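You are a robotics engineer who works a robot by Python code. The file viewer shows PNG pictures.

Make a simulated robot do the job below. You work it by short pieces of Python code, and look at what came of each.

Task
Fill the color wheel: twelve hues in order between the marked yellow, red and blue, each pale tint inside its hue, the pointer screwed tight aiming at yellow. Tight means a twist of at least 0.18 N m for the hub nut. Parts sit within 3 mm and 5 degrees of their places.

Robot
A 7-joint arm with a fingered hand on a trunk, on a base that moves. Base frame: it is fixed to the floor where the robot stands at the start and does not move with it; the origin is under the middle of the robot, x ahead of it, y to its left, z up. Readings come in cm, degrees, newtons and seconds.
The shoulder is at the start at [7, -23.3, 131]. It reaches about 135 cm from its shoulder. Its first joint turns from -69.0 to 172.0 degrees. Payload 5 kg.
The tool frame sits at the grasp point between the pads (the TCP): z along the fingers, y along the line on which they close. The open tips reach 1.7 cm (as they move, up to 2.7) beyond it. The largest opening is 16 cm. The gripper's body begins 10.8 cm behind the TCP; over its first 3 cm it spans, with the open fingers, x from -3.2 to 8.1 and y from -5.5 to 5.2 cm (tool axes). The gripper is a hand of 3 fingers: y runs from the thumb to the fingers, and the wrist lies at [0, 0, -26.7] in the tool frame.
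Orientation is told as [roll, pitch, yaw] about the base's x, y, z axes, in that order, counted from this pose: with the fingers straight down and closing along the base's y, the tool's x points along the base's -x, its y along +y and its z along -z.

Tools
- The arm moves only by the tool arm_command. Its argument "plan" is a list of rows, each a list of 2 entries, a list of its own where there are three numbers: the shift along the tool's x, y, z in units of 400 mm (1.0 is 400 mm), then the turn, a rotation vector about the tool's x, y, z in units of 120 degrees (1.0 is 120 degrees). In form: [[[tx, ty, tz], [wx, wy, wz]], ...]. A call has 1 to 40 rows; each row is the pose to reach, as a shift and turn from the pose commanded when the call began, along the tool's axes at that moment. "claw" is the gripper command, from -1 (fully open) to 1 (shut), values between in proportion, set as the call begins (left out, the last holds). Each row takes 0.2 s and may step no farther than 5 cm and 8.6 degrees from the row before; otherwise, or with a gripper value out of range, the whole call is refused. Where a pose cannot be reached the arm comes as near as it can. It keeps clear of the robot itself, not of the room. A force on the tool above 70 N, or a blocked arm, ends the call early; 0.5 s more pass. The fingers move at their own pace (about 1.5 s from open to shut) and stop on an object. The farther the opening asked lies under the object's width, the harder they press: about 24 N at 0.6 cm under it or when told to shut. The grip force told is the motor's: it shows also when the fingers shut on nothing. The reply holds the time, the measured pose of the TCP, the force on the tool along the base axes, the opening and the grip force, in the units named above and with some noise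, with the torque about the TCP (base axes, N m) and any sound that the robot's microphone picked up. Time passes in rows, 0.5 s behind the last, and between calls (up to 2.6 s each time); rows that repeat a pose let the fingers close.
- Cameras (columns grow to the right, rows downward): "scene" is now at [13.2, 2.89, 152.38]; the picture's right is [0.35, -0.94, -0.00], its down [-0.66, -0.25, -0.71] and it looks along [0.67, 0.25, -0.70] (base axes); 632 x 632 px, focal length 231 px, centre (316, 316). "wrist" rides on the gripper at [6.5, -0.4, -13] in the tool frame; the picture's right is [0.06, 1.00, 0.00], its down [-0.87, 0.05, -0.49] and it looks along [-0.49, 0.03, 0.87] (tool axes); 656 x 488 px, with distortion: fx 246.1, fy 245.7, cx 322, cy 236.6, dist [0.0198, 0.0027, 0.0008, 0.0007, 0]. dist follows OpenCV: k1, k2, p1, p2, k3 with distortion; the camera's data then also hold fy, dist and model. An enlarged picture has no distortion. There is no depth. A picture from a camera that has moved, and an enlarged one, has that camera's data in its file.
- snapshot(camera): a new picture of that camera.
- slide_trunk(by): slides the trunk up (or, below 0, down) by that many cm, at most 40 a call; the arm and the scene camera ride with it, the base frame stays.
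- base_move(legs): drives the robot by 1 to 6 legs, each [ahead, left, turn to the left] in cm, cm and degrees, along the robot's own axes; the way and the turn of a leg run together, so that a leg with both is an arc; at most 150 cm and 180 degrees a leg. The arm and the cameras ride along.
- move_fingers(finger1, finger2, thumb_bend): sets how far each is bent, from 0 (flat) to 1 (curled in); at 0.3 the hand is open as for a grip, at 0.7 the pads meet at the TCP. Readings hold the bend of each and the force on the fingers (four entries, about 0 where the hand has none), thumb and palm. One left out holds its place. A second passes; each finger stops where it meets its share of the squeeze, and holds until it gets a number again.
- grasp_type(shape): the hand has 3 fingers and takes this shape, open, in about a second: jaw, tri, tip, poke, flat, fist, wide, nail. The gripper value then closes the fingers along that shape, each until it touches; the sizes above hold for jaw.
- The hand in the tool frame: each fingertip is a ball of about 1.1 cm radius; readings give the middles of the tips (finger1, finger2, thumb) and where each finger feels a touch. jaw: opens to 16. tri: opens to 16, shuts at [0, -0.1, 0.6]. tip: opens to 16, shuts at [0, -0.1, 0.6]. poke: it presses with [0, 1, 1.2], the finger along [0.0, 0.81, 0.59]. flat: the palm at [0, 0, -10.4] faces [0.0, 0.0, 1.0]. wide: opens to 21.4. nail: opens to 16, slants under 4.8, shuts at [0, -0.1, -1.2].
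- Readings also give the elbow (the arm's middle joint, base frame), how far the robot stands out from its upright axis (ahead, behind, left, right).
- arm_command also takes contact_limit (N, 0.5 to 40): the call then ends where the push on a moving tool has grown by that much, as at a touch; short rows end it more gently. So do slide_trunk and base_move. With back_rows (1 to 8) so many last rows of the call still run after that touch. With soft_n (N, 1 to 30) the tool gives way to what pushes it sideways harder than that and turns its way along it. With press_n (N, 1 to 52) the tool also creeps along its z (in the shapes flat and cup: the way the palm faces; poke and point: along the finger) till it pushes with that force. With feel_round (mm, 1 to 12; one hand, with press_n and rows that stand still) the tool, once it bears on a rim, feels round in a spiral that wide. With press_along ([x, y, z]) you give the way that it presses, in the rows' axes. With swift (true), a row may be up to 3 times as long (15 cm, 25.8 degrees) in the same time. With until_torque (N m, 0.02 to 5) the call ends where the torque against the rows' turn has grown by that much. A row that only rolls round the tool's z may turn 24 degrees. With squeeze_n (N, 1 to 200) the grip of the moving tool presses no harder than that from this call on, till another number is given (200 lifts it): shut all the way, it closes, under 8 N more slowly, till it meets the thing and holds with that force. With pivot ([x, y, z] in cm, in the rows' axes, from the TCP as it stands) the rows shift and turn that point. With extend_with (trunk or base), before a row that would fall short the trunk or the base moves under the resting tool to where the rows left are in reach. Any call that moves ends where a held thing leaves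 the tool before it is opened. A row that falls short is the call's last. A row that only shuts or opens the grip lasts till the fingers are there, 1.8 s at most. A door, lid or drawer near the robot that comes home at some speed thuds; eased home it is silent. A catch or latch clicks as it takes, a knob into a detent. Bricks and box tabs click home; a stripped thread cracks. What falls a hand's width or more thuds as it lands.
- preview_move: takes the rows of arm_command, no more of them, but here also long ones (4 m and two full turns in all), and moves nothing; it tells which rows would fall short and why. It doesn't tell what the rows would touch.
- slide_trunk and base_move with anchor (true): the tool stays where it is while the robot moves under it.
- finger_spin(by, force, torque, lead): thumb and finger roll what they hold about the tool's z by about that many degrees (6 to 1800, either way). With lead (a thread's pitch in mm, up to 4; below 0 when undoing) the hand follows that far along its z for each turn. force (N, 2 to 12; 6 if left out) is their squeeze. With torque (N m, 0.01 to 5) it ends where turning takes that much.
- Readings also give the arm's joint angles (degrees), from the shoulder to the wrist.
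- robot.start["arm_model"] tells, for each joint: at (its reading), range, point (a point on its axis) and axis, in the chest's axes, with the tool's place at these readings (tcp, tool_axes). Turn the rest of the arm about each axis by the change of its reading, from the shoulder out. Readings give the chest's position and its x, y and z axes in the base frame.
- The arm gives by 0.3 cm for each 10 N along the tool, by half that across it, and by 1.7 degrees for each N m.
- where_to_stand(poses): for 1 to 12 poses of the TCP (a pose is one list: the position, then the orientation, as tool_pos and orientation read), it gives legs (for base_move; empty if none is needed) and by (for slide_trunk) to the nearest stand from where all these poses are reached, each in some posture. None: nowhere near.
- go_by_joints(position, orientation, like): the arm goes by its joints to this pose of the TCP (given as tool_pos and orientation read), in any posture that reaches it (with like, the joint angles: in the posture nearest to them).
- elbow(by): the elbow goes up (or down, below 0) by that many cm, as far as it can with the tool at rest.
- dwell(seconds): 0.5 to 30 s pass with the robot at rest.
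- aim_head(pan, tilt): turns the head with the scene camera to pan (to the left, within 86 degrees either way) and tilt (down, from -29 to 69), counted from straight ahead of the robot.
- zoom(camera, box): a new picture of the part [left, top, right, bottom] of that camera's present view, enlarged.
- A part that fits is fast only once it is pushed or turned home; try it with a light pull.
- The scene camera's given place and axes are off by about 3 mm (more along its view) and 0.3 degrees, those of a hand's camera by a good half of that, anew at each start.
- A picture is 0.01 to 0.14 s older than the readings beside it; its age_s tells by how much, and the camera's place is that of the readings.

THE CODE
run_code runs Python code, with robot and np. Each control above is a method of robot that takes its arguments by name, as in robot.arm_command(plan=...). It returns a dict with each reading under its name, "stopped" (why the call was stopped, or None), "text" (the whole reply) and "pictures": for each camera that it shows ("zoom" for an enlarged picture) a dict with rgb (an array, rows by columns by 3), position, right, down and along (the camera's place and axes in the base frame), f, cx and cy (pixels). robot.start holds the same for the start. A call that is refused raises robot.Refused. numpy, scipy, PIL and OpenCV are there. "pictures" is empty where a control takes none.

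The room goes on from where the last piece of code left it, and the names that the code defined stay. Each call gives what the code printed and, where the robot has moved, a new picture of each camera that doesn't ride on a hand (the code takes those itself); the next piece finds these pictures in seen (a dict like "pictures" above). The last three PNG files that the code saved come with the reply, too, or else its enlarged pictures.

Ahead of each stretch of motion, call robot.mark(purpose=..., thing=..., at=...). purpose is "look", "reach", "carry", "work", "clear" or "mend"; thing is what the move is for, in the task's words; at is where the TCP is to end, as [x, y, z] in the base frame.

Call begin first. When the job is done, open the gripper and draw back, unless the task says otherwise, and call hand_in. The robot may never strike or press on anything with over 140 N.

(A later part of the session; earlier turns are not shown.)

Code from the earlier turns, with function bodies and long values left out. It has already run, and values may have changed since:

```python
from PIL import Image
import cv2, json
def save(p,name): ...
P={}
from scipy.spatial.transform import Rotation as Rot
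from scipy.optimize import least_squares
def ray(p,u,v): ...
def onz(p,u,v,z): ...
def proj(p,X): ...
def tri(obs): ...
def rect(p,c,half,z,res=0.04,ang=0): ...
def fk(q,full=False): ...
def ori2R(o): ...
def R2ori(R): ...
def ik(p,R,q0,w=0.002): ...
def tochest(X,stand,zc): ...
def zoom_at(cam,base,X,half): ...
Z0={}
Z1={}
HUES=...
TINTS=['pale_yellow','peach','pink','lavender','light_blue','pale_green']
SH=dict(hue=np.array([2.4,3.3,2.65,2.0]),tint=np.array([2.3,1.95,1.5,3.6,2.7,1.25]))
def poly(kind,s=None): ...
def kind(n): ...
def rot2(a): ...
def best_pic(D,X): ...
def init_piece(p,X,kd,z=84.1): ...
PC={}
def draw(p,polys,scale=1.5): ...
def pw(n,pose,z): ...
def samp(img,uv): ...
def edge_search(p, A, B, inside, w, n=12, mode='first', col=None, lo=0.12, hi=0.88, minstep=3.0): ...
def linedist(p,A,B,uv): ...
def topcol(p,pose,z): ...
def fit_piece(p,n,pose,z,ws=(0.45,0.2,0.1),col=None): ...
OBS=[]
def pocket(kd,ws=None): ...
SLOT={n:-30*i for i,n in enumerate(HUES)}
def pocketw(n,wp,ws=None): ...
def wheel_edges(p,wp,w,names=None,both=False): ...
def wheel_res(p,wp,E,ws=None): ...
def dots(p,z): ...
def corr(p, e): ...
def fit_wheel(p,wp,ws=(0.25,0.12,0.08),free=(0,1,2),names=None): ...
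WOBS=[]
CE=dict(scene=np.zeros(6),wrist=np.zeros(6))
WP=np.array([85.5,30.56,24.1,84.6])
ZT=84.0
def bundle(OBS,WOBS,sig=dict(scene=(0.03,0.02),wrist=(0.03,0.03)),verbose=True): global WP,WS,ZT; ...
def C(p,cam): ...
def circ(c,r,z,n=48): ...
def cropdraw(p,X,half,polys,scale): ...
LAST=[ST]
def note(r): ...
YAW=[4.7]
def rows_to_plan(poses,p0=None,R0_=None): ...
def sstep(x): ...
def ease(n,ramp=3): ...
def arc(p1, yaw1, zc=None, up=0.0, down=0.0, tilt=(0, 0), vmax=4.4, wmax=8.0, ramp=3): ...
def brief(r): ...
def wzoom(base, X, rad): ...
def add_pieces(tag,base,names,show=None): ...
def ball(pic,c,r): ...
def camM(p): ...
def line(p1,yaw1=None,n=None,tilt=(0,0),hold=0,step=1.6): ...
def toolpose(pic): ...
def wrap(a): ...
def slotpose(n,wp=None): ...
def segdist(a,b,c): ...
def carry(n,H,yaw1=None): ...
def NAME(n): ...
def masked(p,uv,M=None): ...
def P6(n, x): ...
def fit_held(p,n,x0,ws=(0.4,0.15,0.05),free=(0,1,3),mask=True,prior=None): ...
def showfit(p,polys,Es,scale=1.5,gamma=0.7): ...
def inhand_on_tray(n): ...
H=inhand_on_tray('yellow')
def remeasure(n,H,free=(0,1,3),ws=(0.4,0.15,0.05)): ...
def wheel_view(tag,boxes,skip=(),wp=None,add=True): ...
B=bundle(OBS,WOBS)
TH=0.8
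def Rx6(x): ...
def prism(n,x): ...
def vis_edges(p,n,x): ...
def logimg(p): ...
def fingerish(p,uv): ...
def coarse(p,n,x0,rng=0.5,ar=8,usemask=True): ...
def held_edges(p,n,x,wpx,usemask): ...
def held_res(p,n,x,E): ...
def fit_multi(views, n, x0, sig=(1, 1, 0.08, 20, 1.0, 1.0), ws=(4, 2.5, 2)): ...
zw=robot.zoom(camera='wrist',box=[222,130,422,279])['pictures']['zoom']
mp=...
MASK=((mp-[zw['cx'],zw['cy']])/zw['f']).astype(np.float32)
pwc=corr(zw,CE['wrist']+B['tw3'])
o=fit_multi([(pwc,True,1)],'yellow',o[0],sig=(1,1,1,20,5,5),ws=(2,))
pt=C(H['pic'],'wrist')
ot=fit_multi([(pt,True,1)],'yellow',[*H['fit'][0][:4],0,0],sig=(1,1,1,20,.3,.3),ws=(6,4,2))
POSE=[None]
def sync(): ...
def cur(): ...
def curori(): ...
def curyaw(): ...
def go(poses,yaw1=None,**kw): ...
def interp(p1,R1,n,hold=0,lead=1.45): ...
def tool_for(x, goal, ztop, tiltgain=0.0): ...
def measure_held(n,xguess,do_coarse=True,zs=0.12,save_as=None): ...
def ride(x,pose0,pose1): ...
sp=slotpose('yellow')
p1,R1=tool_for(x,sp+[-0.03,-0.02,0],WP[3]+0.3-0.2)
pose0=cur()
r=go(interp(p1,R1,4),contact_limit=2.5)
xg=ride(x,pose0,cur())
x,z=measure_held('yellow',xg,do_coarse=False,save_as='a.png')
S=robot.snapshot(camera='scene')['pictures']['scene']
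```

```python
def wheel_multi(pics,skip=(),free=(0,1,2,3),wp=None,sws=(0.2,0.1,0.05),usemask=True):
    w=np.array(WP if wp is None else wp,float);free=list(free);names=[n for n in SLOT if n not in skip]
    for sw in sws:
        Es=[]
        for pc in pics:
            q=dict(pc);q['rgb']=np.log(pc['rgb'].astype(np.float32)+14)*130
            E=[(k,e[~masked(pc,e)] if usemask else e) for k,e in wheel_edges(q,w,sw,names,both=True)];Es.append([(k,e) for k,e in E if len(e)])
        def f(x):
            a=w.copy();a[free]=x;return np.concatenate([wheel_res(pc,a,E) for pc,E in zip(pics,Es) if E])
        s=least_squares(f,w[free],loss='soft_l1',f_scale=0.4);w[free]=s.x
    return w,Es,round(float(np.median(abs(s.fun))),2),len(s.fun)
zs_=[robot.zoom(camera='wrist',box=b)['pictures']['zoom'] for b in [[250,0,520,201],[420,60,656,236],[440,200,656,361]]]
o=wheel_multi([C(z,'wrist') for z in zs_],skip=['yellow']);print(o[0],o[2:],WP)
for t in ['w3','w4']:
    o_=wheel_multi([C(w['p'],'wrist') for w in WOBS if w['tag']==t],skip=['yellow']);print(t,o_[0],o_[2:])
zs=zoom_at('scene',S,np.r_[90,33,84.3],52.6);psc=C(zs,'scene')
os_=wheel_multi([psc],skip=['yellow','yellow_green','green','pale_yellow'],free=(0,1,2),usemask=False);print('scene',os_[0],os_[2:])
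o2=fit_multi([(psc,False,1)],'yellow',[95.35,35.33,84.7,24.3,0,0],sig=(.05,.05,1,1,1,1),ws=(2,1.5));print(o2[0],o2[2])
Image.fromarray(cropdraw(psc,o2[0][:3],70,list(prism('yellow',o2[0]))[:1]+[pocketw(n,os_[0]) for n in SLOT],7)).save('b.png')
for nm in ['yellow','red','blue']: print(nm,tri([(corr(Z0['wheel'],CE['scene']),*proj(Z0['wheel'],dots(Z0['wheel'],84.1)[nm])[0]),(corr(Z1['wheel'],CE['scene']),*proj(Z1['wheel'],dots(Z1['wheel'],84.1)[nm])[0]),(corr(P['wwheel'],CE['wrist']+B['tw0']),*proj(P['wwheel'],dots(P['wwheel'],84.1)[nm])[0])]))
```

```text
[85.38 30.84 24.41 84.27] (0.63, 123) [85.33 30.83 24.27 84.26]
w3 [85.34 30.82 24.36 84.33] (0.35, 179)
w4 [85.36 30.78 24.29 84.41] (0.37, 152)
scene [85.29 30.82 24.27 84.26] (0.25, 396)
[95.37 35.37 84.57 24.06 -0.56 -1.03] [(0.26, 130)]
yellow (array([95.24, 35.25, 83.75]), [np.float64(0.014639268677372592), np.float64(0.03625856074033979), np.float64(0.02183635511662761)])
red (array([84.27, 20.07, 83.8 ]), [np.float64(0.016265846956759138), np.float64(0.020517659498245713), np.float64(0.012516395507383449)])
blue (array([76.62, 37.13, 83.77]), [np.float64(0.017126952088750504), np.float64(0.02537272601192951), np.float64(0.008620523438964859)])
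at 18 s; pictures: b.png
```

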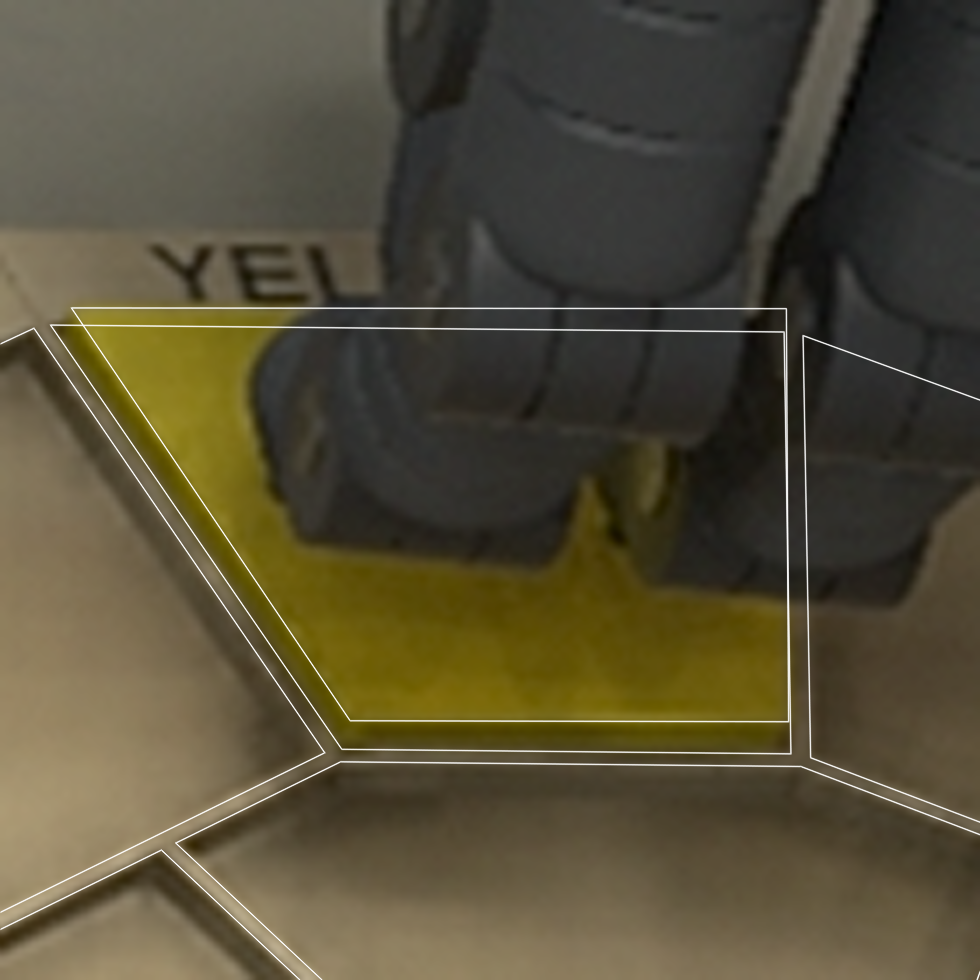

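```python
ORDER=HUES[1:]+TINTS
def plan_yaws(order,yaw0,pos0):
    G=np.arange(-85,246,5.);cost=np.zeros(1);prev_place=np.array([yaw0]);back=[];pos=np.array(pos0[:2]);info=[]
    for n in order:
        sp=slotpose(n);d=wrap(sp[2]-PC[n][2]);lo,hi=(-15,235) if PC[n][1]>30 else (-75,170)
        pl=G+d;ok=(G>=lo)&(G<=hi)&(pl>=-45)&(pl<=205)
        if n in TINTS: ok&=abs((pl-sp[2]+90)%180-90)<=35
        trav=np.linalg.norm(PC[n][:2]-pos)/4.4*0.8
        turn=abs(G[:,None]-prev_place[None,:])
        c=cost[None,:]+np.maximum(trav,turn/8)+turn*0.01+(((G+d/2-75)/100)**2*0.5)[:,None]
        back.append(c.argmin(1));cost=np.where(ok,c.min(1),1e9);prev_place=pl;pos=sp[:2];info.append(d)
    j=cost.argmin();out={}
    for n,b,d in list(zip(order,back,info))[::-1]: out[n]=(G[j],G[j]+d);j=b[j]
    return {n:out[n] for n in order}
YP=plan_yaws(ORDER,curyaw(),cur()[0])
for n,v in YP.items(): print(n,np.round(v))
def arc(p1,yaw1,zc=None,up=0.0,down=0.0,tilt=(0,0),vmax=4.4,wmax=8.0,ramp=3):
    p0,_=cur();y0=curyaw();t0=curori()[:2];p1=np.array(p1,float)
    u=np.linspace(0,1,2001)
    if zc is None: zc=max(p0[2],p1[2])
    a=0.10 if up>0 else 0;b=0.10 if down>0 else 0
    h=sstep((u-a)/(1-a-b))
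    z=p0[2]+(zc-p0[2])*np.sin(np.pi/2*np.clip(u/0.33,0,1))+(p1[2]-zc)*(1-np.sin(np.pi/2*np.clip((1-u)/0.33,0,1)))
    X=np.c_[p0[:2]+h[:,None]*(p1-p0)[:2],z];Y=y0+(yaw1-y0)*h
    c=np.r_[0,np.cumsum(np.maximum(np.linalg.norm(np.diff(X,axis=0),axis=1)/vmax,abs(np.diff(Y))/wmax)+np.abs(np.diff(z))*0.15+1e-9)]
    n=2
    while np.max(np.diff(np.r_[0,ease(n,ramp)]))*c[-1]>1: n+=1
    out=[]
    for x in np.interp(ease(n,ramp)*c[-1],c,u):
        hh=np.interp(x,u,h)
        out.append((np.array([np.interp(x,u,X[:,i]) for i in range(3)]),ori2R([*(t0+(np.array(tilt)-t0)*hh),np.interp(x,u,Y)])))
    return out
OPEN=0.72;KOFF=np.array([0,0.35,0])
def grasp_pos(n,yaw): return np.r_[PC[n][:2],ZT+1.92]-ori2R([0,0,yaw])@KOFF
n='yellow_orange';yw=YP[n][0];g=grasp_pos(n,yw)+[0,0,4.5]
ps=[cur()]+arc(g,yw,zc=92.5,up=1,down=1);print(len(ps))
print(robot.preview_move(plan=rows_to_plan(ps))['text'])
robot.mark(purpose='reach',thing=NAME(n),at=[float(v) for v in g])
r=go(ps,yw,claw=OPEN)
Wp=sync();Image.fromarray(Wp['rgb']).resize((1312,976),Image.LANCZOS).save('a.png')
S=robot.snapshot(camera='scene')['pictures']['scene']
zs=zoom_at('scene',S,np.r_[WP[:2],84.3],52.6);save(zs,'b.png')
```

```text
yellow_orange [ 45. 106.]
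orange [100.  49.]
red_orange [ 40. -26.]
red [-75.  68.]
red_violet [ 25. 128.]
violet [ 20. 134.]
blue_violet [ 35. 192.]
blue [130.  70.]
blue_green [ 0. 42.]
green [-10. 146.]
yellow_green [  0. 150.]
pale_yellow [ 55. 173.]
peach [ 65. 111.]
pink [ 10. 119.]
lavender [125. 170.]
light_blue [100. 140.]
pale_green [ 65. 118.]
19
every row is in reach
fingertips at the last pose, as now bent (base frame): [[82.6, -15.9, 89.1], [84.7, -13.9, 89.2], [85.1, -16.3, 89.3]]
t 23.4 pos [84.29, -15.49, 89.57] ori [0.0, -0.3, 45.3] F [0.5, 0.5, -0.1] M [0.02, 0.01, -0.01] gap 2.21 grip 0.0 ff [0.0, 0.0, 0.0, 0.0, 0.1, 0.1] q [113.0, 65.8, -128.6, 99.1, -71.1, 6.0, -9.5] stop None
    ["joints allow a turn about the tool's z of: [180.0, -160.0]"]
    err [ 0.13  0.17 -0.16] [ 0.04 -0.08  0.36] cam-read [0.04 0.11 0.06]
at 23 s; pictures: scene, a.png, b.png
```

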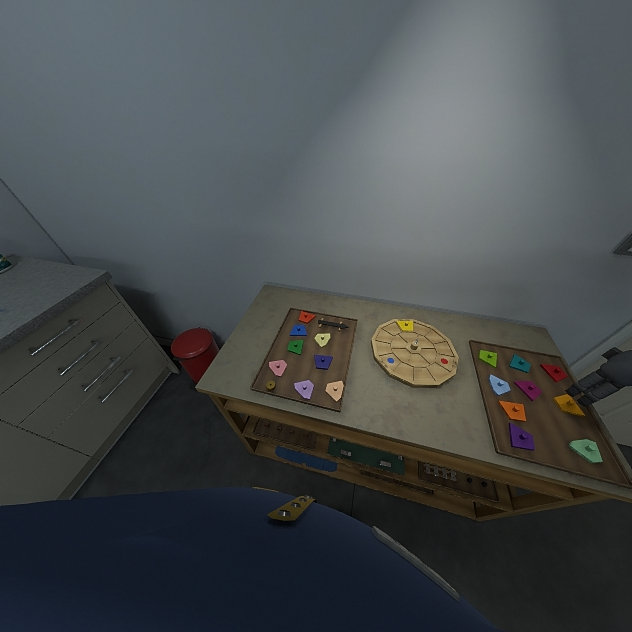

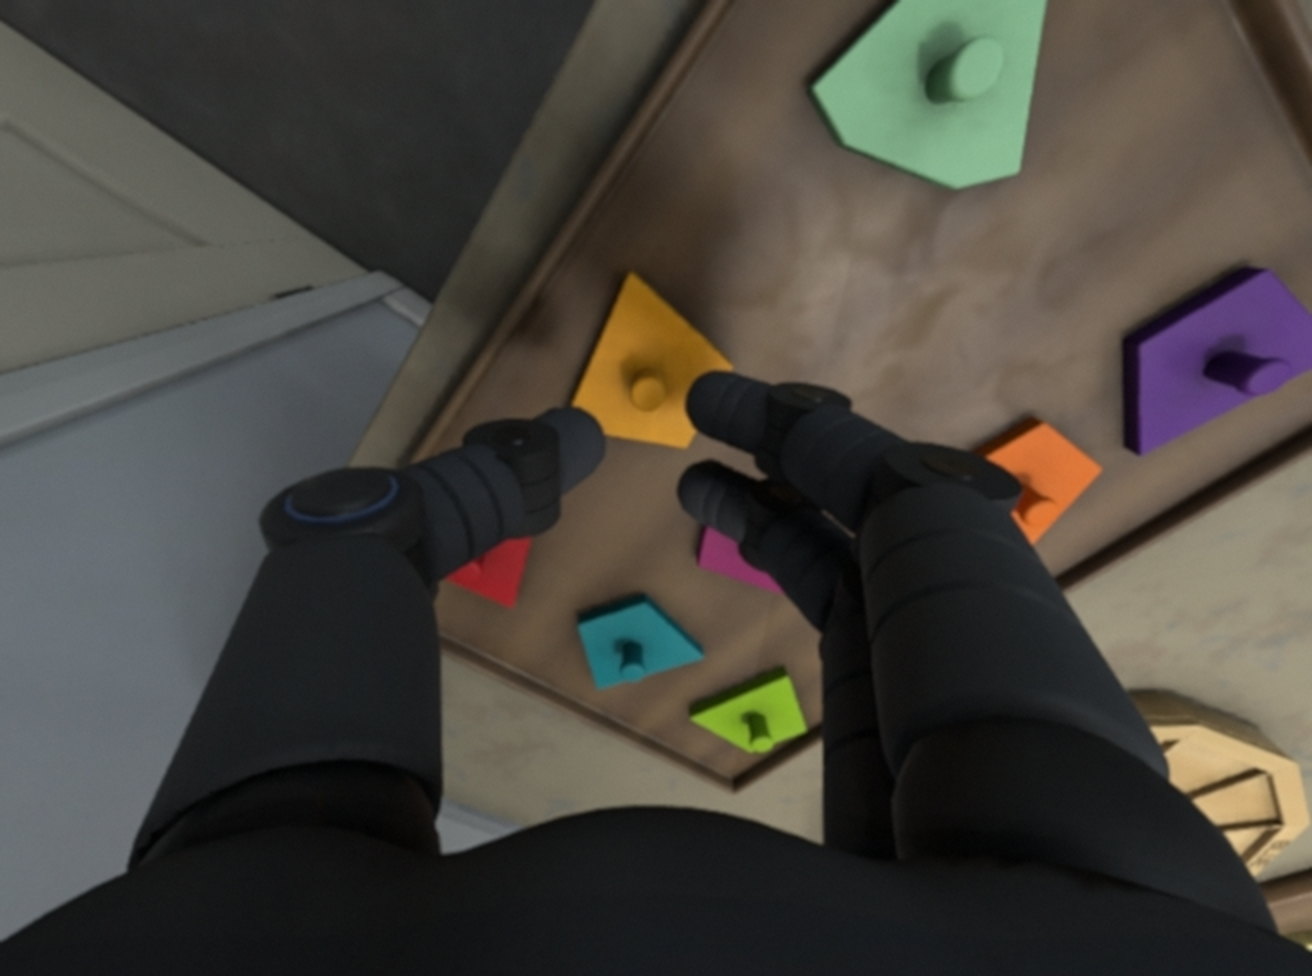

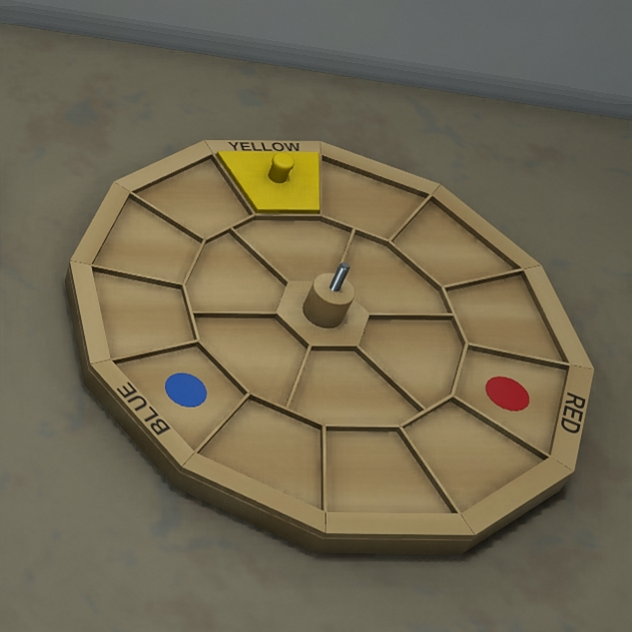

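```python
o=add_pieces('w6',Wp,['yellow_orange','pale_green','violet','blue_green','yellow_green'])
psc=C(zs,'scene')
os_=wheel_multi([psc],skip=['yellow'],free=(0,1,2),usemask=False);print('scene',os_[0],os_[2:])
o2=fit_multi([(psc,False,1)],'yellow',[95.35,35.33,84.6,24.3,0,0],sig=(.05,.05,1,1,1,1),ws=(2,1.5));print(o2[0],o2[2])
WOBS.append(dict(tag='s2',cam='scene',p=zs,E=os_[1][0]))
old={k:v.copy() for k,v in PC.items()}
B=bundle(OBS,WOBS,sig=dict(scene=(0.05,0.04),wrist=(0.05,0.06)))
for n in PC: print(n,PC[n],PC[n]-old[n])
```

```text
yellow_orange [ 84.04 -15.28 293.09] d [ 0.08  0.03 -0.11] 0.34 46
pale_green [ 70.94 -16.5   30.94] d [ 0.05  0.05 -0.  ] 0.69 54
violet [66.84 -0.98 90.42] d [0.03 0.1  0.33] 0.69 62
blue_green [94.92 -4.04 72.65] d [ 0.1   0.02 -0.02] 0.57 66
yellow_green [ 93.3    5.72 263.97] d [0.1  0.05 0.05] 0.27 64
scene [85.3  30.83 24.28 84.26] (0.24, 451)
[95.38 35.37 84.58 24.11 -0.2   0.25] [(0.38, 179)]
cs [-0.08  -0.046  0.297 -0.205 -0.128 -0.115] +- [0.07  0.147 0.16  0.032 0.041 0.038]
cw [ 0.039 -0.067 -0.205  0.211  0.136  0.015] +- [0.039 0.101 0.177 0.034 0.036 0.044]
wp [85.367 30.84  24.313 84.326] +- [0.035 0.035 0.046 0.2  ]
ws [13.499  8.074  0.091  7.903  2.466] +- [0.013 0.009 0.002 0.009 0.006]
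zt [83.444] +- [0.2]
hue [3.408 2.841 2.007] +- [0.004 0.005 0.004]
tint [2.079 1.339 3.751 2.955 1.269] +- [0.013 0.008 0.008 0.007 0.007]
ts0 [-0.036 -0.009 -0.018 -0.001 -0.005  0.003] +- [0.04  0.039 0.037 0.027 0.027 0.025]
ts1 [ 0.019  0.007 -0.    -0.005  0.003 -0.004] +- [0.037 0.038 0.036 0.027 0.027 0.025]
ts2 [ 0.015  0.001  0.021  0.002 -0.001 -0.001] +- [0.041 0.042 0.042 0.03  0.03  0.03 ]
tw0 [ 0.071  0.063  0.04  -0.028  0.01  -0.136] +- [0.038 0.037 0.031 0.039 0.037 0.03 ]
tw1 [-0.002 -0.063 -0.1    0.028 -0.082  0.039] +- [0.039 0.039 0.033 0.04  0.041 0.032]
tw2 [-0.057  0.051 -0.019  0.084  0.019  0.036] +- [0.034 0.032 0.027 0.046 0.037 0.031]
tw3 [ 0.024 -0.02   0.021  0.024 -0.059  0.07 ] +- [0.036 0.035 0.032 0.052 0.047 0.04 ]
tw4 [-0.032 -0.007  0.055 -0.036  0.059 -0.   ] +- [0.035 0.035 0.033 0.055 0.051 0.043]
tw6 [-0.001 -0.029 -0.003 -0.045  0.069 -0.007] +- [0.041 0.037 0.028 0.039 0.039 0.033]
median res 0.14858614315435056
yellow [ 77.23  55.36 281.18] [-0.   -0.02  0.07]
yellow_orange [ 84.04 -15.28 293.22] [0.08 0.02 0.02]
orange [74.88 -0.21 15.16] [0.05 0.02 0.03]
red_orange [83.8  74.44 -0.03] [-0.02 -0.04  0.05]
red [ 96.   -14.34 121.25] [0.08 0.02 0.03]
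red_violet [ 85.1   -5.5  131.67] [0.07 0.02 0.04]
violet [66.85 -1.05 90.25] [0.05 0.03 0.17]
blue_violet [66.5  58.84 17.47] [ 0.   -0.04  0.03]
blue [ 75.84  73.63 204.41] [-0.01 -0.04  0.04]
blue_green [94.88 -4.05 72.73] [0.06 0.02 0.07]
green [ 68.28  70.8  288.15] [-0.01 -0.04  0.06]
yellow_green [ 93.26   5.7  263.97] [0.06 0.03 0.05]
pale_yellow [ 75.82  63.12 266.37] [-0.01 -0.03 -0.06]
peach [ 58.31  50.79 278.32] [ 0.02 -0.02  0.07]
pink [ 57.73  72.   155.51] [ 0.   -0.06  0.15]
lavender [ 54.51  59.89 159.34] [ 0.01 -0.05  0.13]
light_blue [ 82.38   3.24 104.56] [0.04 0.02 0.19]
pale_green [ 70.97 -16.54  30.91] [ 0.08  0.01 -0.02]
at 23 s; pictures: 096_zoom.png, 097_zoom.png, 098_zoom.png
```

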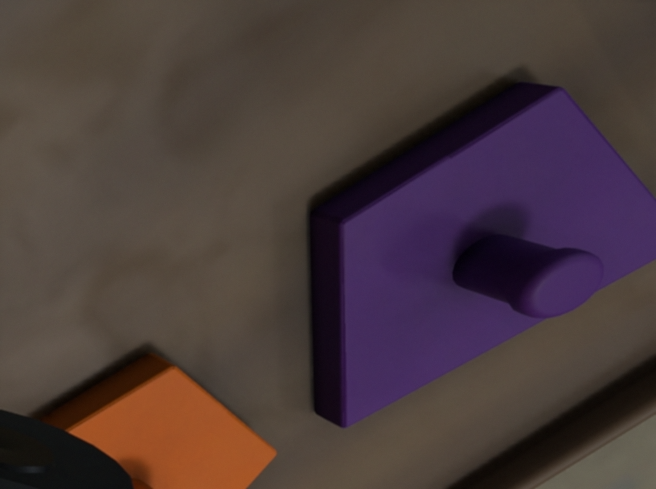

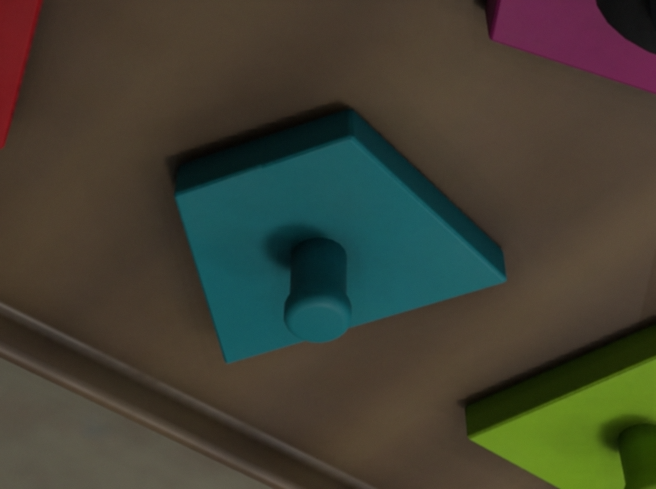

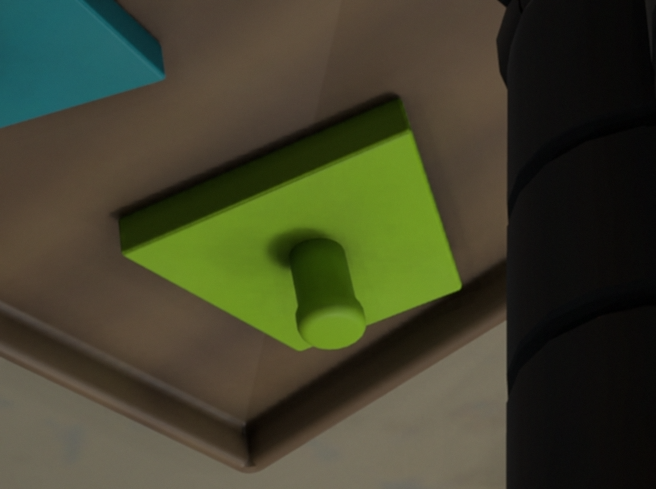

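```python
DIL=[0.0]
def dilate(V,d):
    K=len(V);out=[]
    for k in range(K):
        a,b,c=V[k-1],V[k],V[(k+1)%K]
        n1=np.array([(b-a)[1],-(b-a)[0]]);n1/=np.linalg.norm(n1);n2=np.array([(c-b)[1],-(c-b)[0]]);n2/=np.linalg.norm(n2)
        out.append(b+d*(n1+n2)/(1+n1@n2))
    return np.array(out)
_pc={}
def prism(n,x):
    key=(kind(n),DIL[0],tuple(SH[kind(n)]))
    if key not in _pc: _pc[key]=dilate(poly(kind(n)),DIL[0])
    V=_pc[key];R=Rx6(x)
    return np.c_[V,np.zeros(len(V))]@R.T+x[:3],np.c_[V,np.full(len(V),-TH)]@R.T+x[:3]
TRAYLOG=[]
def close_and_measure(n):
    robot.mark(purpose='reach',thing=NAME(n),at=[float(v) for v in cur()[0]])
    r=note(robot.arm_command(plan=[[[0,0,0],[0,0,0]]]*3,claw=1,squeeze_n=6));sync();brief(r)
    z=robot.zoom(camera='wrist',box=[222,130,422,279])['pictures']['zoom'];pc=C(z,'wrist');p,R=cur()
    xg=np.r_[(p+R@[0,0.55,0])[:2],ZT,PC[n][2],0,0]
    x1=coarse(pc,n,xg,rng=0.4,ar=9)
    o=fit_multi([(pc,True,1)],n,x1,sig=(1,1,.3,20,.5,.5),ws=(5,3,2));x=o[0]
    print('on tray',n,x,o[2],'dz',round(x[2]-ZT,2),'turned',round(wrap(x[3]-PC[n][2]),1),'loc',R.T@(x[:3]-p))
    TRAYLOG.append((n,z,x.copy(),p.copy()))
    ff=r['finger forces'];ok=min(ff[0],ff[1],ff[4])>0.25 and r['finger_gap']<0.8
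    return ok,x
def carry(n,x):
    sp=slotpose(n);y0=curyaw();pose0=cur()
    p1,R1=tool_for(np.r_[x[:2],ZT,x[3:]],sp,WP[3]+0.8+0.85)
    y1=y0+wrap(sp[2]-x[3]);y1=YP[n][1]+wrap(y1-YP[n][1])
    zc=93.2 if segdist(pose0[0][:2],p1[:2],WP[:2])<8.5 else 91.0
    ps=arc(p1,y1,zc=zc,up=1,down=1);ps.append(ps[-1])
    robot.mark(purpose='carry',thing=NAME(n),at=[float(v) for v in p1-[0,0,1.35]])
    r=go(ps,y1)
    return ride(np.r_[x[:2],ZT,x[3:]],pose0,cur())
DONE=['yellow']
def hover_measure(n,xg,do_coarse=True,show=True):
    z=robot.zoom(camera='wrist',box=[222,130,422,279])['pictures']['zoom'];pc=C(z,'wrist')
    x1=coarse(pc,n,xg,rng=0.4,ar=7) if do_coarse else np.array(xg,float)
    o=fit_multi([(pc,True,1)],n,x1,sig=(1,1,.3,20,.5,.5),ws=(5,3,2));print('wrist only',o[0],o[2],[(k,len(e)) for k,e in o[1][0]],'expected z',round(xg[2],2))
    S=robot.snapshot(camera='scene')['pictures']['scene']
    zs=zoom_at('scene',S,np.r_[WP[:2],84.6],52.6);psc=C(zs,'scene')
    ws_=wheel_multi([psc],skip=DONE+[n],free=(0,1,2),usemask=False,sws=(0.15,0.08)) if len(DONE)<16 else None
    if ws_: print('scene wheel',ws_[0],ws_[2:],'WP',WP)
    o2=fit_multi([(pc,True,1),(psc,False,1)],n,o[0],sig=(1,1,.3,20,1,1),ws=(3,2));print('joint',o2[0],o2[2])
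    if show:
        a=showfit(pc,list(prism(n,o2[0]))+[pocketw(m,WP) for m in SLOT],o2[1][0],1.3)
        b=cropdraw(psc,o2[0][:3],80,list(prism(n,o2[0])),4)
        im=np.zeros((640,a.shape[1]+640,3),np.uint8);im[:a.shape[0],:a.shape[1]]=a;im[:b.shape[0],a.shape[1]:a.shape[1]+b.shape[1]]=b
        Image.fromarray(im).save('hover.png')
    return o[0],o2[0],z,zs
n='yellow_orange';yw=YP[n][0];g=grasp_pos(n,yw)
robot.mark(purpose='reach',thing=NAME(n),at=[float(v) for v in g])
r=go(interp(g,ori2R([0,0,yw]),4))
ok,x=close_and_measure(n)
if ok:
    xg=carry(n,x)
    xw,xj,z,zs=hover_measure(n,xg);print('slot',slotpose(n))
```

```text
t 25.1 pos [84.23, -15.71, 85.31] ori [0.3, 0.1, 44.8] F [-0.8, -0.6, 0.1] M [0.02, -0.04, 0.01] gap 2.21 grip 0.1 ff [0.1, 0.1, 0.1, 0.1, 0.0, 0.0] q [106.6, 65.8, -125.1, 97.3, -69.6, 3.9, -10.0] stop None
    ["joints allow a turn about the tool's z of: [180.0, -160.0]"]
    err [-0.01 -0.13  0.01] [-0.09  0.38 -0.16] cam-read [0.04 0.05 0.06]
t 26.8 pos [84.26, -15.75, 85.35] ori [0.3, 0.1, 44.8] F [0.1, -0.2, -0.2] M [0.01, -0.01, 0.03] gap 0.0 grip 6.2 ff [4.1, 3.5, 0.1, 0.1, 3.5, 0.1] q [106.6, 65.8, -125.1, 97.2, -69.7, 4.0, -10.1] stop None
    ['mean force: [0.36, -0.27, 0.12]', 'touch: [[0.72, 0.81, 0.72], [-0.63, 0.64, 0.72], [0.02, -0.15, 0.75]]', "joints allow a turn about the tool's z of: [180.0, -160.0]"]
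on tray yellow_orange [ 83.79 -15.18  83.28 291.8   -2.05  -6.64] [(0.16, 89)] dz -0.16 turned -1.4 loc [-0.    0.73  2.13]
t 30.7 pos [97.02, 30.05, 87.97] ori [-0.3, 0.1, 107.1] F [-0.1, -0.2, 0.1] M [-0.01, 0.0, 0.02] gap 0.0 grip 5.6 ff [3.7, 3.5, 0.0, 0.0, 2.9, 0.1] q [102.3, 24.4, -120.2, 86.5, -65.5, 12.0, -40.5] stop None
    ['touch: [[0.73, 0.74, 0.78], [-0.72, 0.54, 0.82], [0.06, -0.04, 0.66]]', "joints allow a turn about the tool's z of: [220.0, -140.0]"]
    err [0.07 0.14 0.09] [-0.1  -0.31 -0.28] cam-read [0.07 0.07 0.07]
wrist only [96.59 29.82 86.08 -7.02  5.12 -5.38] [(0.12, 76)] [((0, 1), 24), ((1, 0), 4), ((3, 0), 23), ((3, 1), 25)] expected z 86.06
scene wheel [85.35 30.86 24.31 84.33] (0.22, 443) WP [85.37 30.84 24.31 84.33]
joint [96.57 29.83 86.03 -7.25  4.26 -8.87] [(0.17, 77), (0.64, 137)]
slot [96.32 29.75 -5.69]
at 31 s; pictures: scene, hover.png
```

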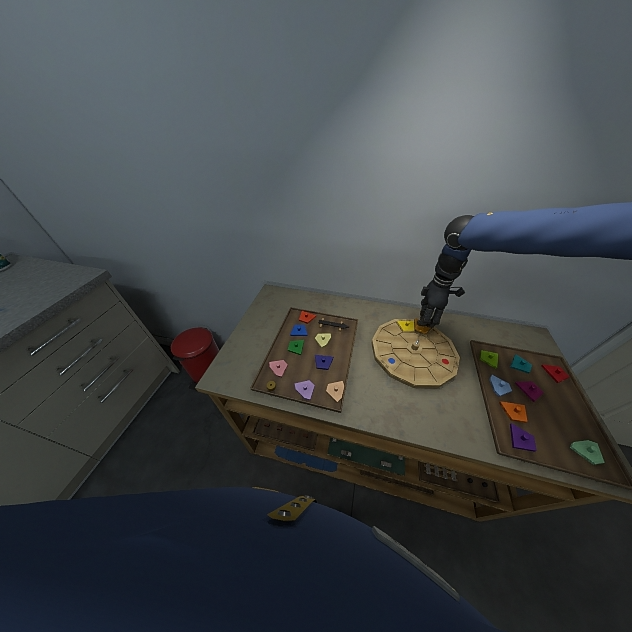

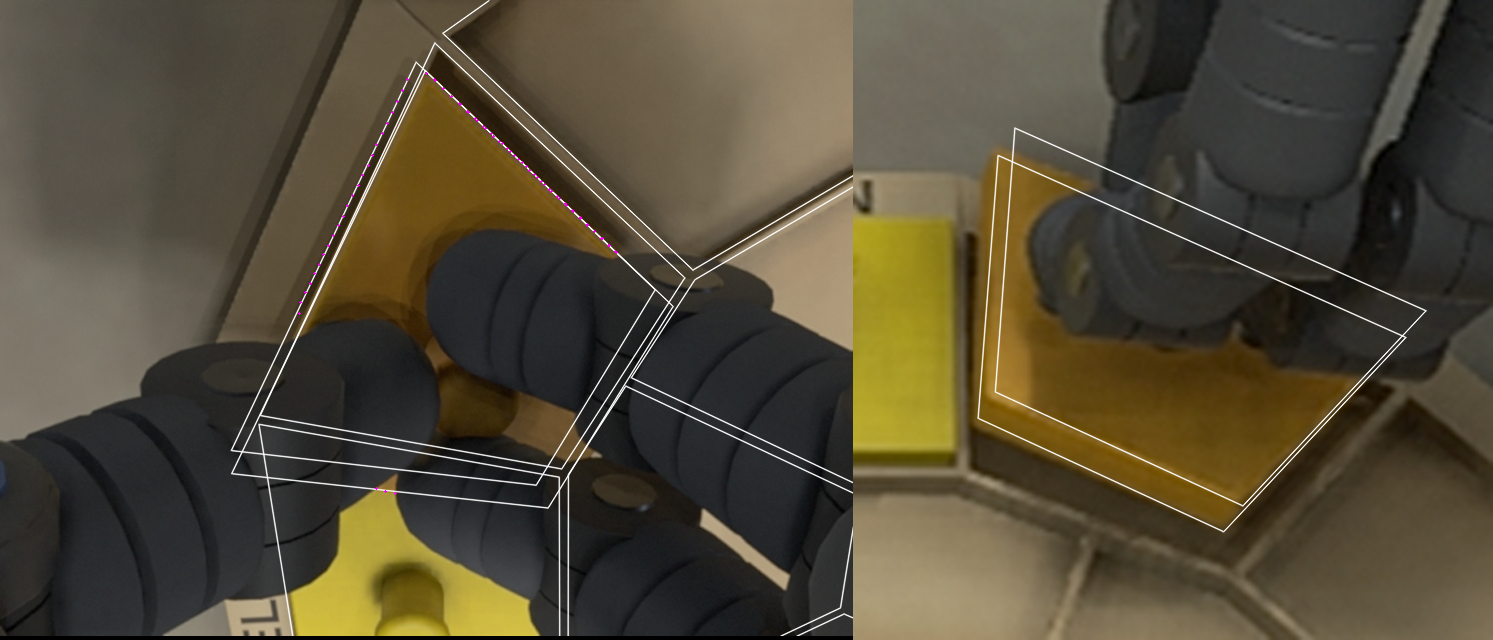

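```python
pc=C(z,'wrist');psc=C(zs,'scene')
Image.fromarray(showfit(pc,[],[],2,0.6)).save('a.png')
Image.fromarray(showfit(C(TRAYLOG[-1][1],'wrist'),[],[],2,0.6)).save('b.png')
Image.fromarray(cropdraw(psc,xj[:3],80,[],6)).save('c.png')
print(LAST[0]['fingertips'])
```

```text
[[1.53, 1.01, 0.56], [-1.51, 0.68, 0.61], [-0.03, -0.98, 0.41]]
at 31 s; pictures: a.png, b.png, c.png
```

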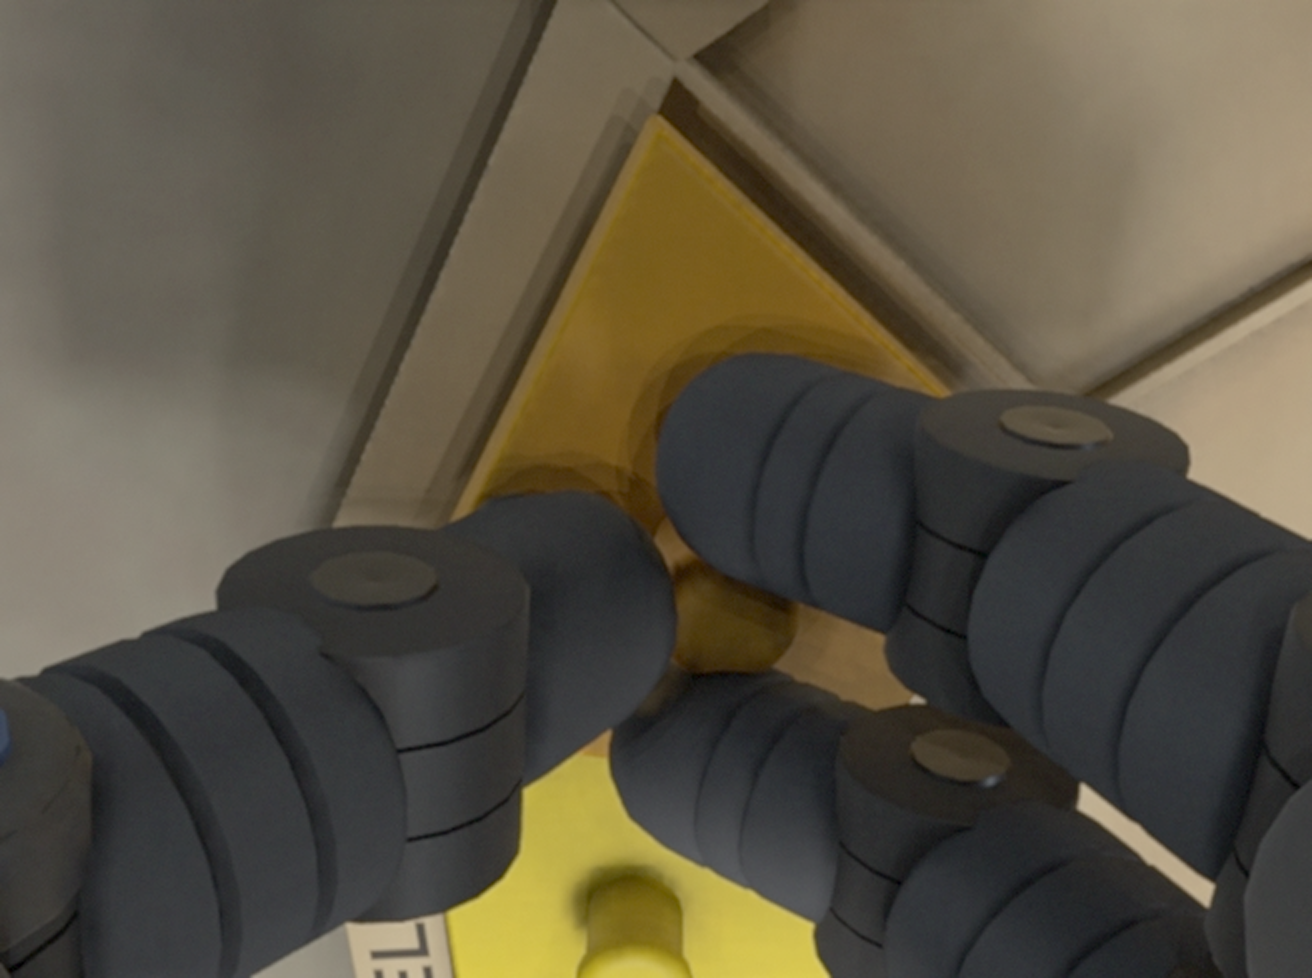

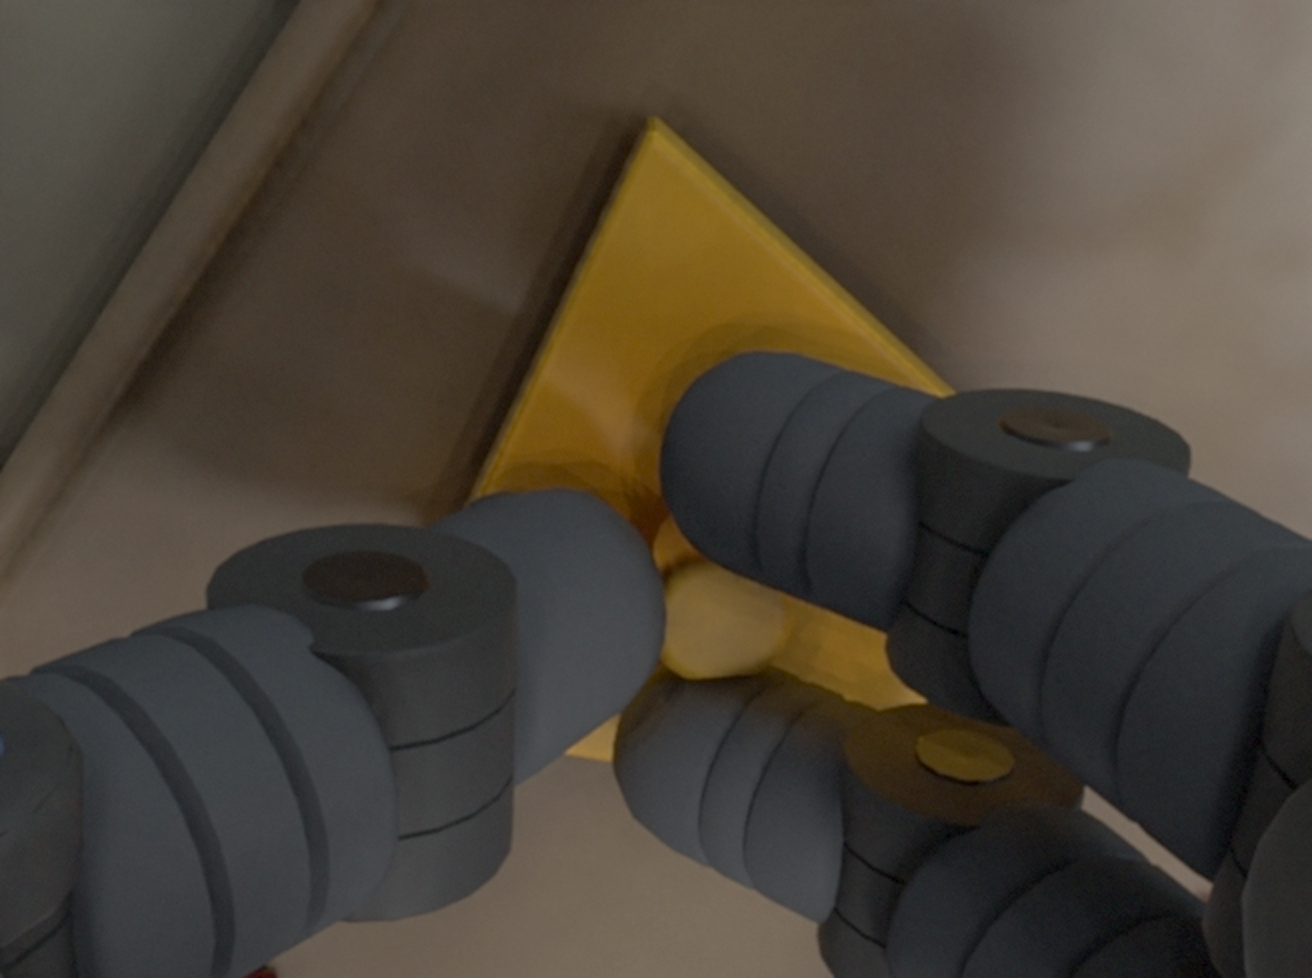

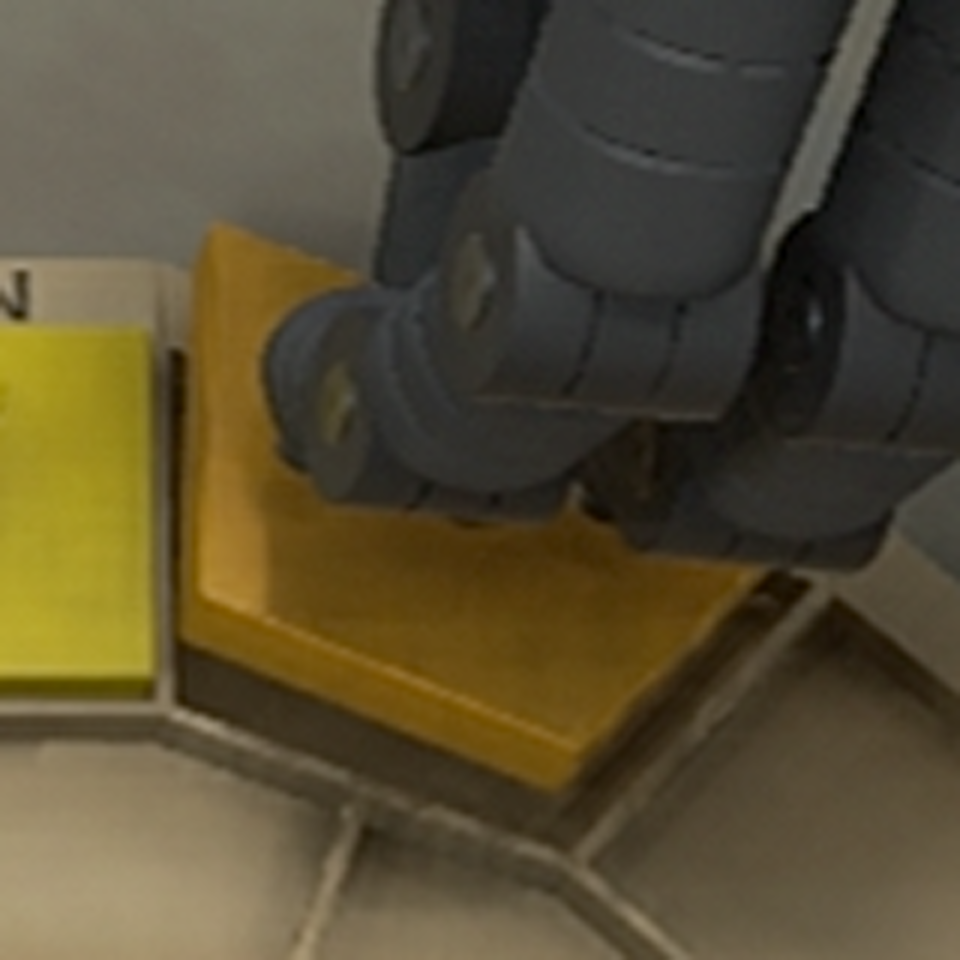

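```python
_fc={}
def feat(p,lw):
    key=(id(p['rgb']),lw)
    if key not in _fc:
        if len(_fc)>12: _fc.clear()
        L=np.log(p['rgb'].astype(np.float32)+12);m=L.mean(2,keepdims=True);_fc[key]=((L-m+lw*m),p['rgb'])
    return _fc[key][0]
def rob(r,c=0.5): return np.sign(r)*np.sqrt(np.log1p((r/c)**2))*c
def held_edges(p,n,x,wpx,usemask,inner=True):
    TB=prism(n,x);K=len(TB[0]);E=[]
    qs=dict(p);qs['rgb']=feat(p,0.15)*100;qi=dict(p);qi['rgb']=feat(p,1.0)*100
    for k,l,s in vis_edges(p,n,x):
        A,B_=TB[l][k],TB[l][(k+1)%K];internal=(l==0 and s>0)
        if internal and (s<0.3 or not inner): continue
        e=edge_search(qi if internal else qs,A,B_,TB[l].mean(0),min(wpx,2) if internal else wpx,n=int(4+6*np.linalg.norm(A-B_)),mode='max',lo=0.03,hi=0.97,minstep=4 if internal else 1.8)
        if len(e):
            a,b=proj(p,[A,B_]);t=(b-a)/np.linalg.norm(b-a);nv=np.array([-t[1],t[0]])
            if usemask: e=e[~masked(p,e)]
            if len(e): e=e[~(fingerish(p,e+2.5*nv)|fingerish(p,e-2.5*nv))]
        if len(e)>1: E.append(((k,l),e))
    return E
def fit_multi(views,n,x0,sig=(1,1,0.08,20,1.0,1.0),ws=(4,2.5,2),xp=None):
    x=np.array(x0,float);xp=x.copy() if xp is None else np.array(xp,float)
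    for i,w in enumerate(ws):
        Es=[held_edges(p,n,x,w*(1 if m else 0.6),m,inner=i>0) for p,m,wt in views]
        def f(y):
            out=[]
            for (p,m,wt),E in zip(views,Es):
                wts=np.concatenate([np.zeros(0)]+[np.full(len(e),np.sqrt(min(1,6/len(e)))) for k,e in E])
                out.append(wt*wts*rob(held_res(p,n,y,E),1.0 if i==0 else 0.6)/0.8)
            return np.concatenate(out+[(y-xp)/np.array(sig)])
        s=least_squares(f,x);x=s.x
    sd=np.sqrt(np.diag(np.linalg.inv(s.jac.T@s.jac)))
    return x,Es,[(round(float(np.median(abs(held_res(p,n,x,E)))),2),sum(len(e) for k,e in E)) if E else None for (p,m,wt),E in zip(views,Es)],sd
def coarse(p,n,x0,rng=0.5,ar=8,usemask=True,step=0.04,dang=1.0):
    L=cv2.GaussianBlur(feat(p,0.15),(0,0),1.2);gx=cv2.Sobel(L,cv2.CV_32F,1,0)/8;gy=cv2.Sobel(L,cv2.CV_32F,0,1)/8
    Jxx=(gx*gx).sum(2);Jxy=(gx*gy).sum(2);Jyy=(gy*gy).sum(2)
    Hh,Ww=Jxx.shape;x0=np.array(x0,float);ve=[(k,l,s) for k,l,s in vis_edges(p,n,x0) if not(l==0 and s>0)];best=(-1,)
    ok=np.ones((Hh,Ww),np.float32)
    if usemask: cv2.fillPoly(ok,[np.round(MASK*p['f']+[p['cx'],p['cy']]).astype(np.int32)],0)
    g=np.arange(-rng,rng+1e-6,step);D=np.stack(np.meshgrid(g,g),-1).reshape(-1,2)
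    for da in np.arange(-ar,ar+.01,dang):
        x=x0.copy();x[3]+=da;TB=prism(n,x);K=len(TB[0]);Xs=[];Ns=[]
        for k,l,s in ve:
            A,B_=TB[l][k],TB[l][(k+1)%K];m=int(5*np.linalg.norm(A-B_))+2
            a,b=proj(p,[A,B_]);t=(b-a)/np.linalg.norm(b-a)
            Xs.append(A+(B_-A)*np.linspace(.03,.97,m)[:,None]);Ns.append(np.tile([-t[1],t[0]],(m,1)))
        Xs=np.concatenate(Xs);Ns=np.concatenate(Ns);uv=proj(p,Xs)
        Ja=(proj(p,Xs+[.1,0,0])-uv)/.1;Jb=(proj(p,Xs+[0,.1,0])-uv)/.1
        U=uv[None]+D[:,None,0:1]*Ja[None]+D[:,None,1:2]*Jb[None]
        iu=np.clip(U[...,0].astype(int),0,Ww-1);iv=np.clip(U[...,1].astype(int),0,Hh-1)
        en=Jxx[iv,iu]*Ns[:,0]**2+2*Jxy[iv,iu]*Ns[:,0]*Ns[:,1]+Jyy[iv,iu]*Ns[:,1]**2
        et=Jxx[iv,iu]+Jyy[iv,iu]-en
        gg=np.maximum(0,np.sqrt(np.maximum(en,0))-1.5*np.sqrt(np.maximum(et,0)))
        sc=(np.minimum(gg,0.08)*ok[iv,iu]).sum(1)*(1-0.1*(D**2).sum(1));j=sc.argmax()
        if sc[j]>best[0]: x[:2]+=D[j];best=(sc[j],x)
    return best[1]
def hover_fit(n,xg,z,zs,zsig=0.2,show='hover.png',do_coarse=True):
    pc=C(z,'wrist');psc=C(zs,'scene');xg=np.array(xg,float)
    x1=coarse(pc,n,xg,rng=0.48,ar=7) if do_coarse else xg
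    o=fit_multi([(pc,True,1)],n,x1,sig=(1,1,.1,20,.7,.7),ws=(5,3,2));print('wrist',o[0],o[2],[(k,len(e)) for k,e in o[1][0]])
    o2=fit_multi([(pc,True,1),(psc,False,1)],n,o[0],sig=(1,1,zsig,20,2,2),ws=(5,3,2),xp=x1);print('joint',o2[0],o2[2],'sd',o2[3],'expected z',round(xg[2],2))
    if show:
        a=showfit(pc,list(prism(n,o2[0]))+[pocketw(m,WP) for m in SLOT],o2[1][0],1.3)
        u,v=proj(psc,o2[0][:3])[0];u0=int(np.clip(u-80,0,632-160));v0=int(np.clip(v-80,0,632-160))
        q=dict(psc);q['rgb']=psc['rgb'][v0:v0+160,u0:u0+160];q['cx']-=u0;q['cy']-=v0
        b=showfit(q,list(prism(n,o2[0])),[(k,e-[u0,v0]) for k,e in o2[1][1]],4)
        im=np.zeros((640,a.shape[1]+640,3),np.uint8);im[:a.shape[0],:a.shape[1]]=a;im[:b.shape[0],a.shape[1]:a.shape[1]+b.shape[1]]=b
        Image.fromarray(im).save(show)
    return o2[0]
DIL[0]=0.015
xg2=np.r_[xg[:4],-0.3,0.1]
x=hover_fit(n,xg2,z,zs);print(slotpose(n))
pt=C(TRAYLOG[-1][1],'wrist');x1=coarse(pt,n,np.r_[TRAYLOG[-1][2][:2],ZT,292,0,0])
ot=fit_multi([(pt,True,1)],n,x1,sig=(1,1,.5,20,.2,.2),ws=(5,3,2));print(ot[0],ot[2:],ZT)
```

```text
wrist [96.38 30.11 85.85 -6.37 -0.91  0.16] [(0.12, 57)] [((0, 1), 28), ((1, 0), 3), ((3, 1), 26)]
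joint [96.4  30.13 85.78 -6.17 -0.67  2.14] [(0.25, 57), (0.56, 86)] sd [0.01 0.01 0.04 0.27 0.89 0.76] expected z 86.06
[96.32 29.75 -5.69]
[ 83.83 -15.15  83.43 292.15   0.01  -0.  ] ([(0.27, 54)], array([0.01, 0.01, 0.03, 0.29, 0.2 , 0.2 ])) 83.44371224310571
at 31 s; pictures: hover.png
```

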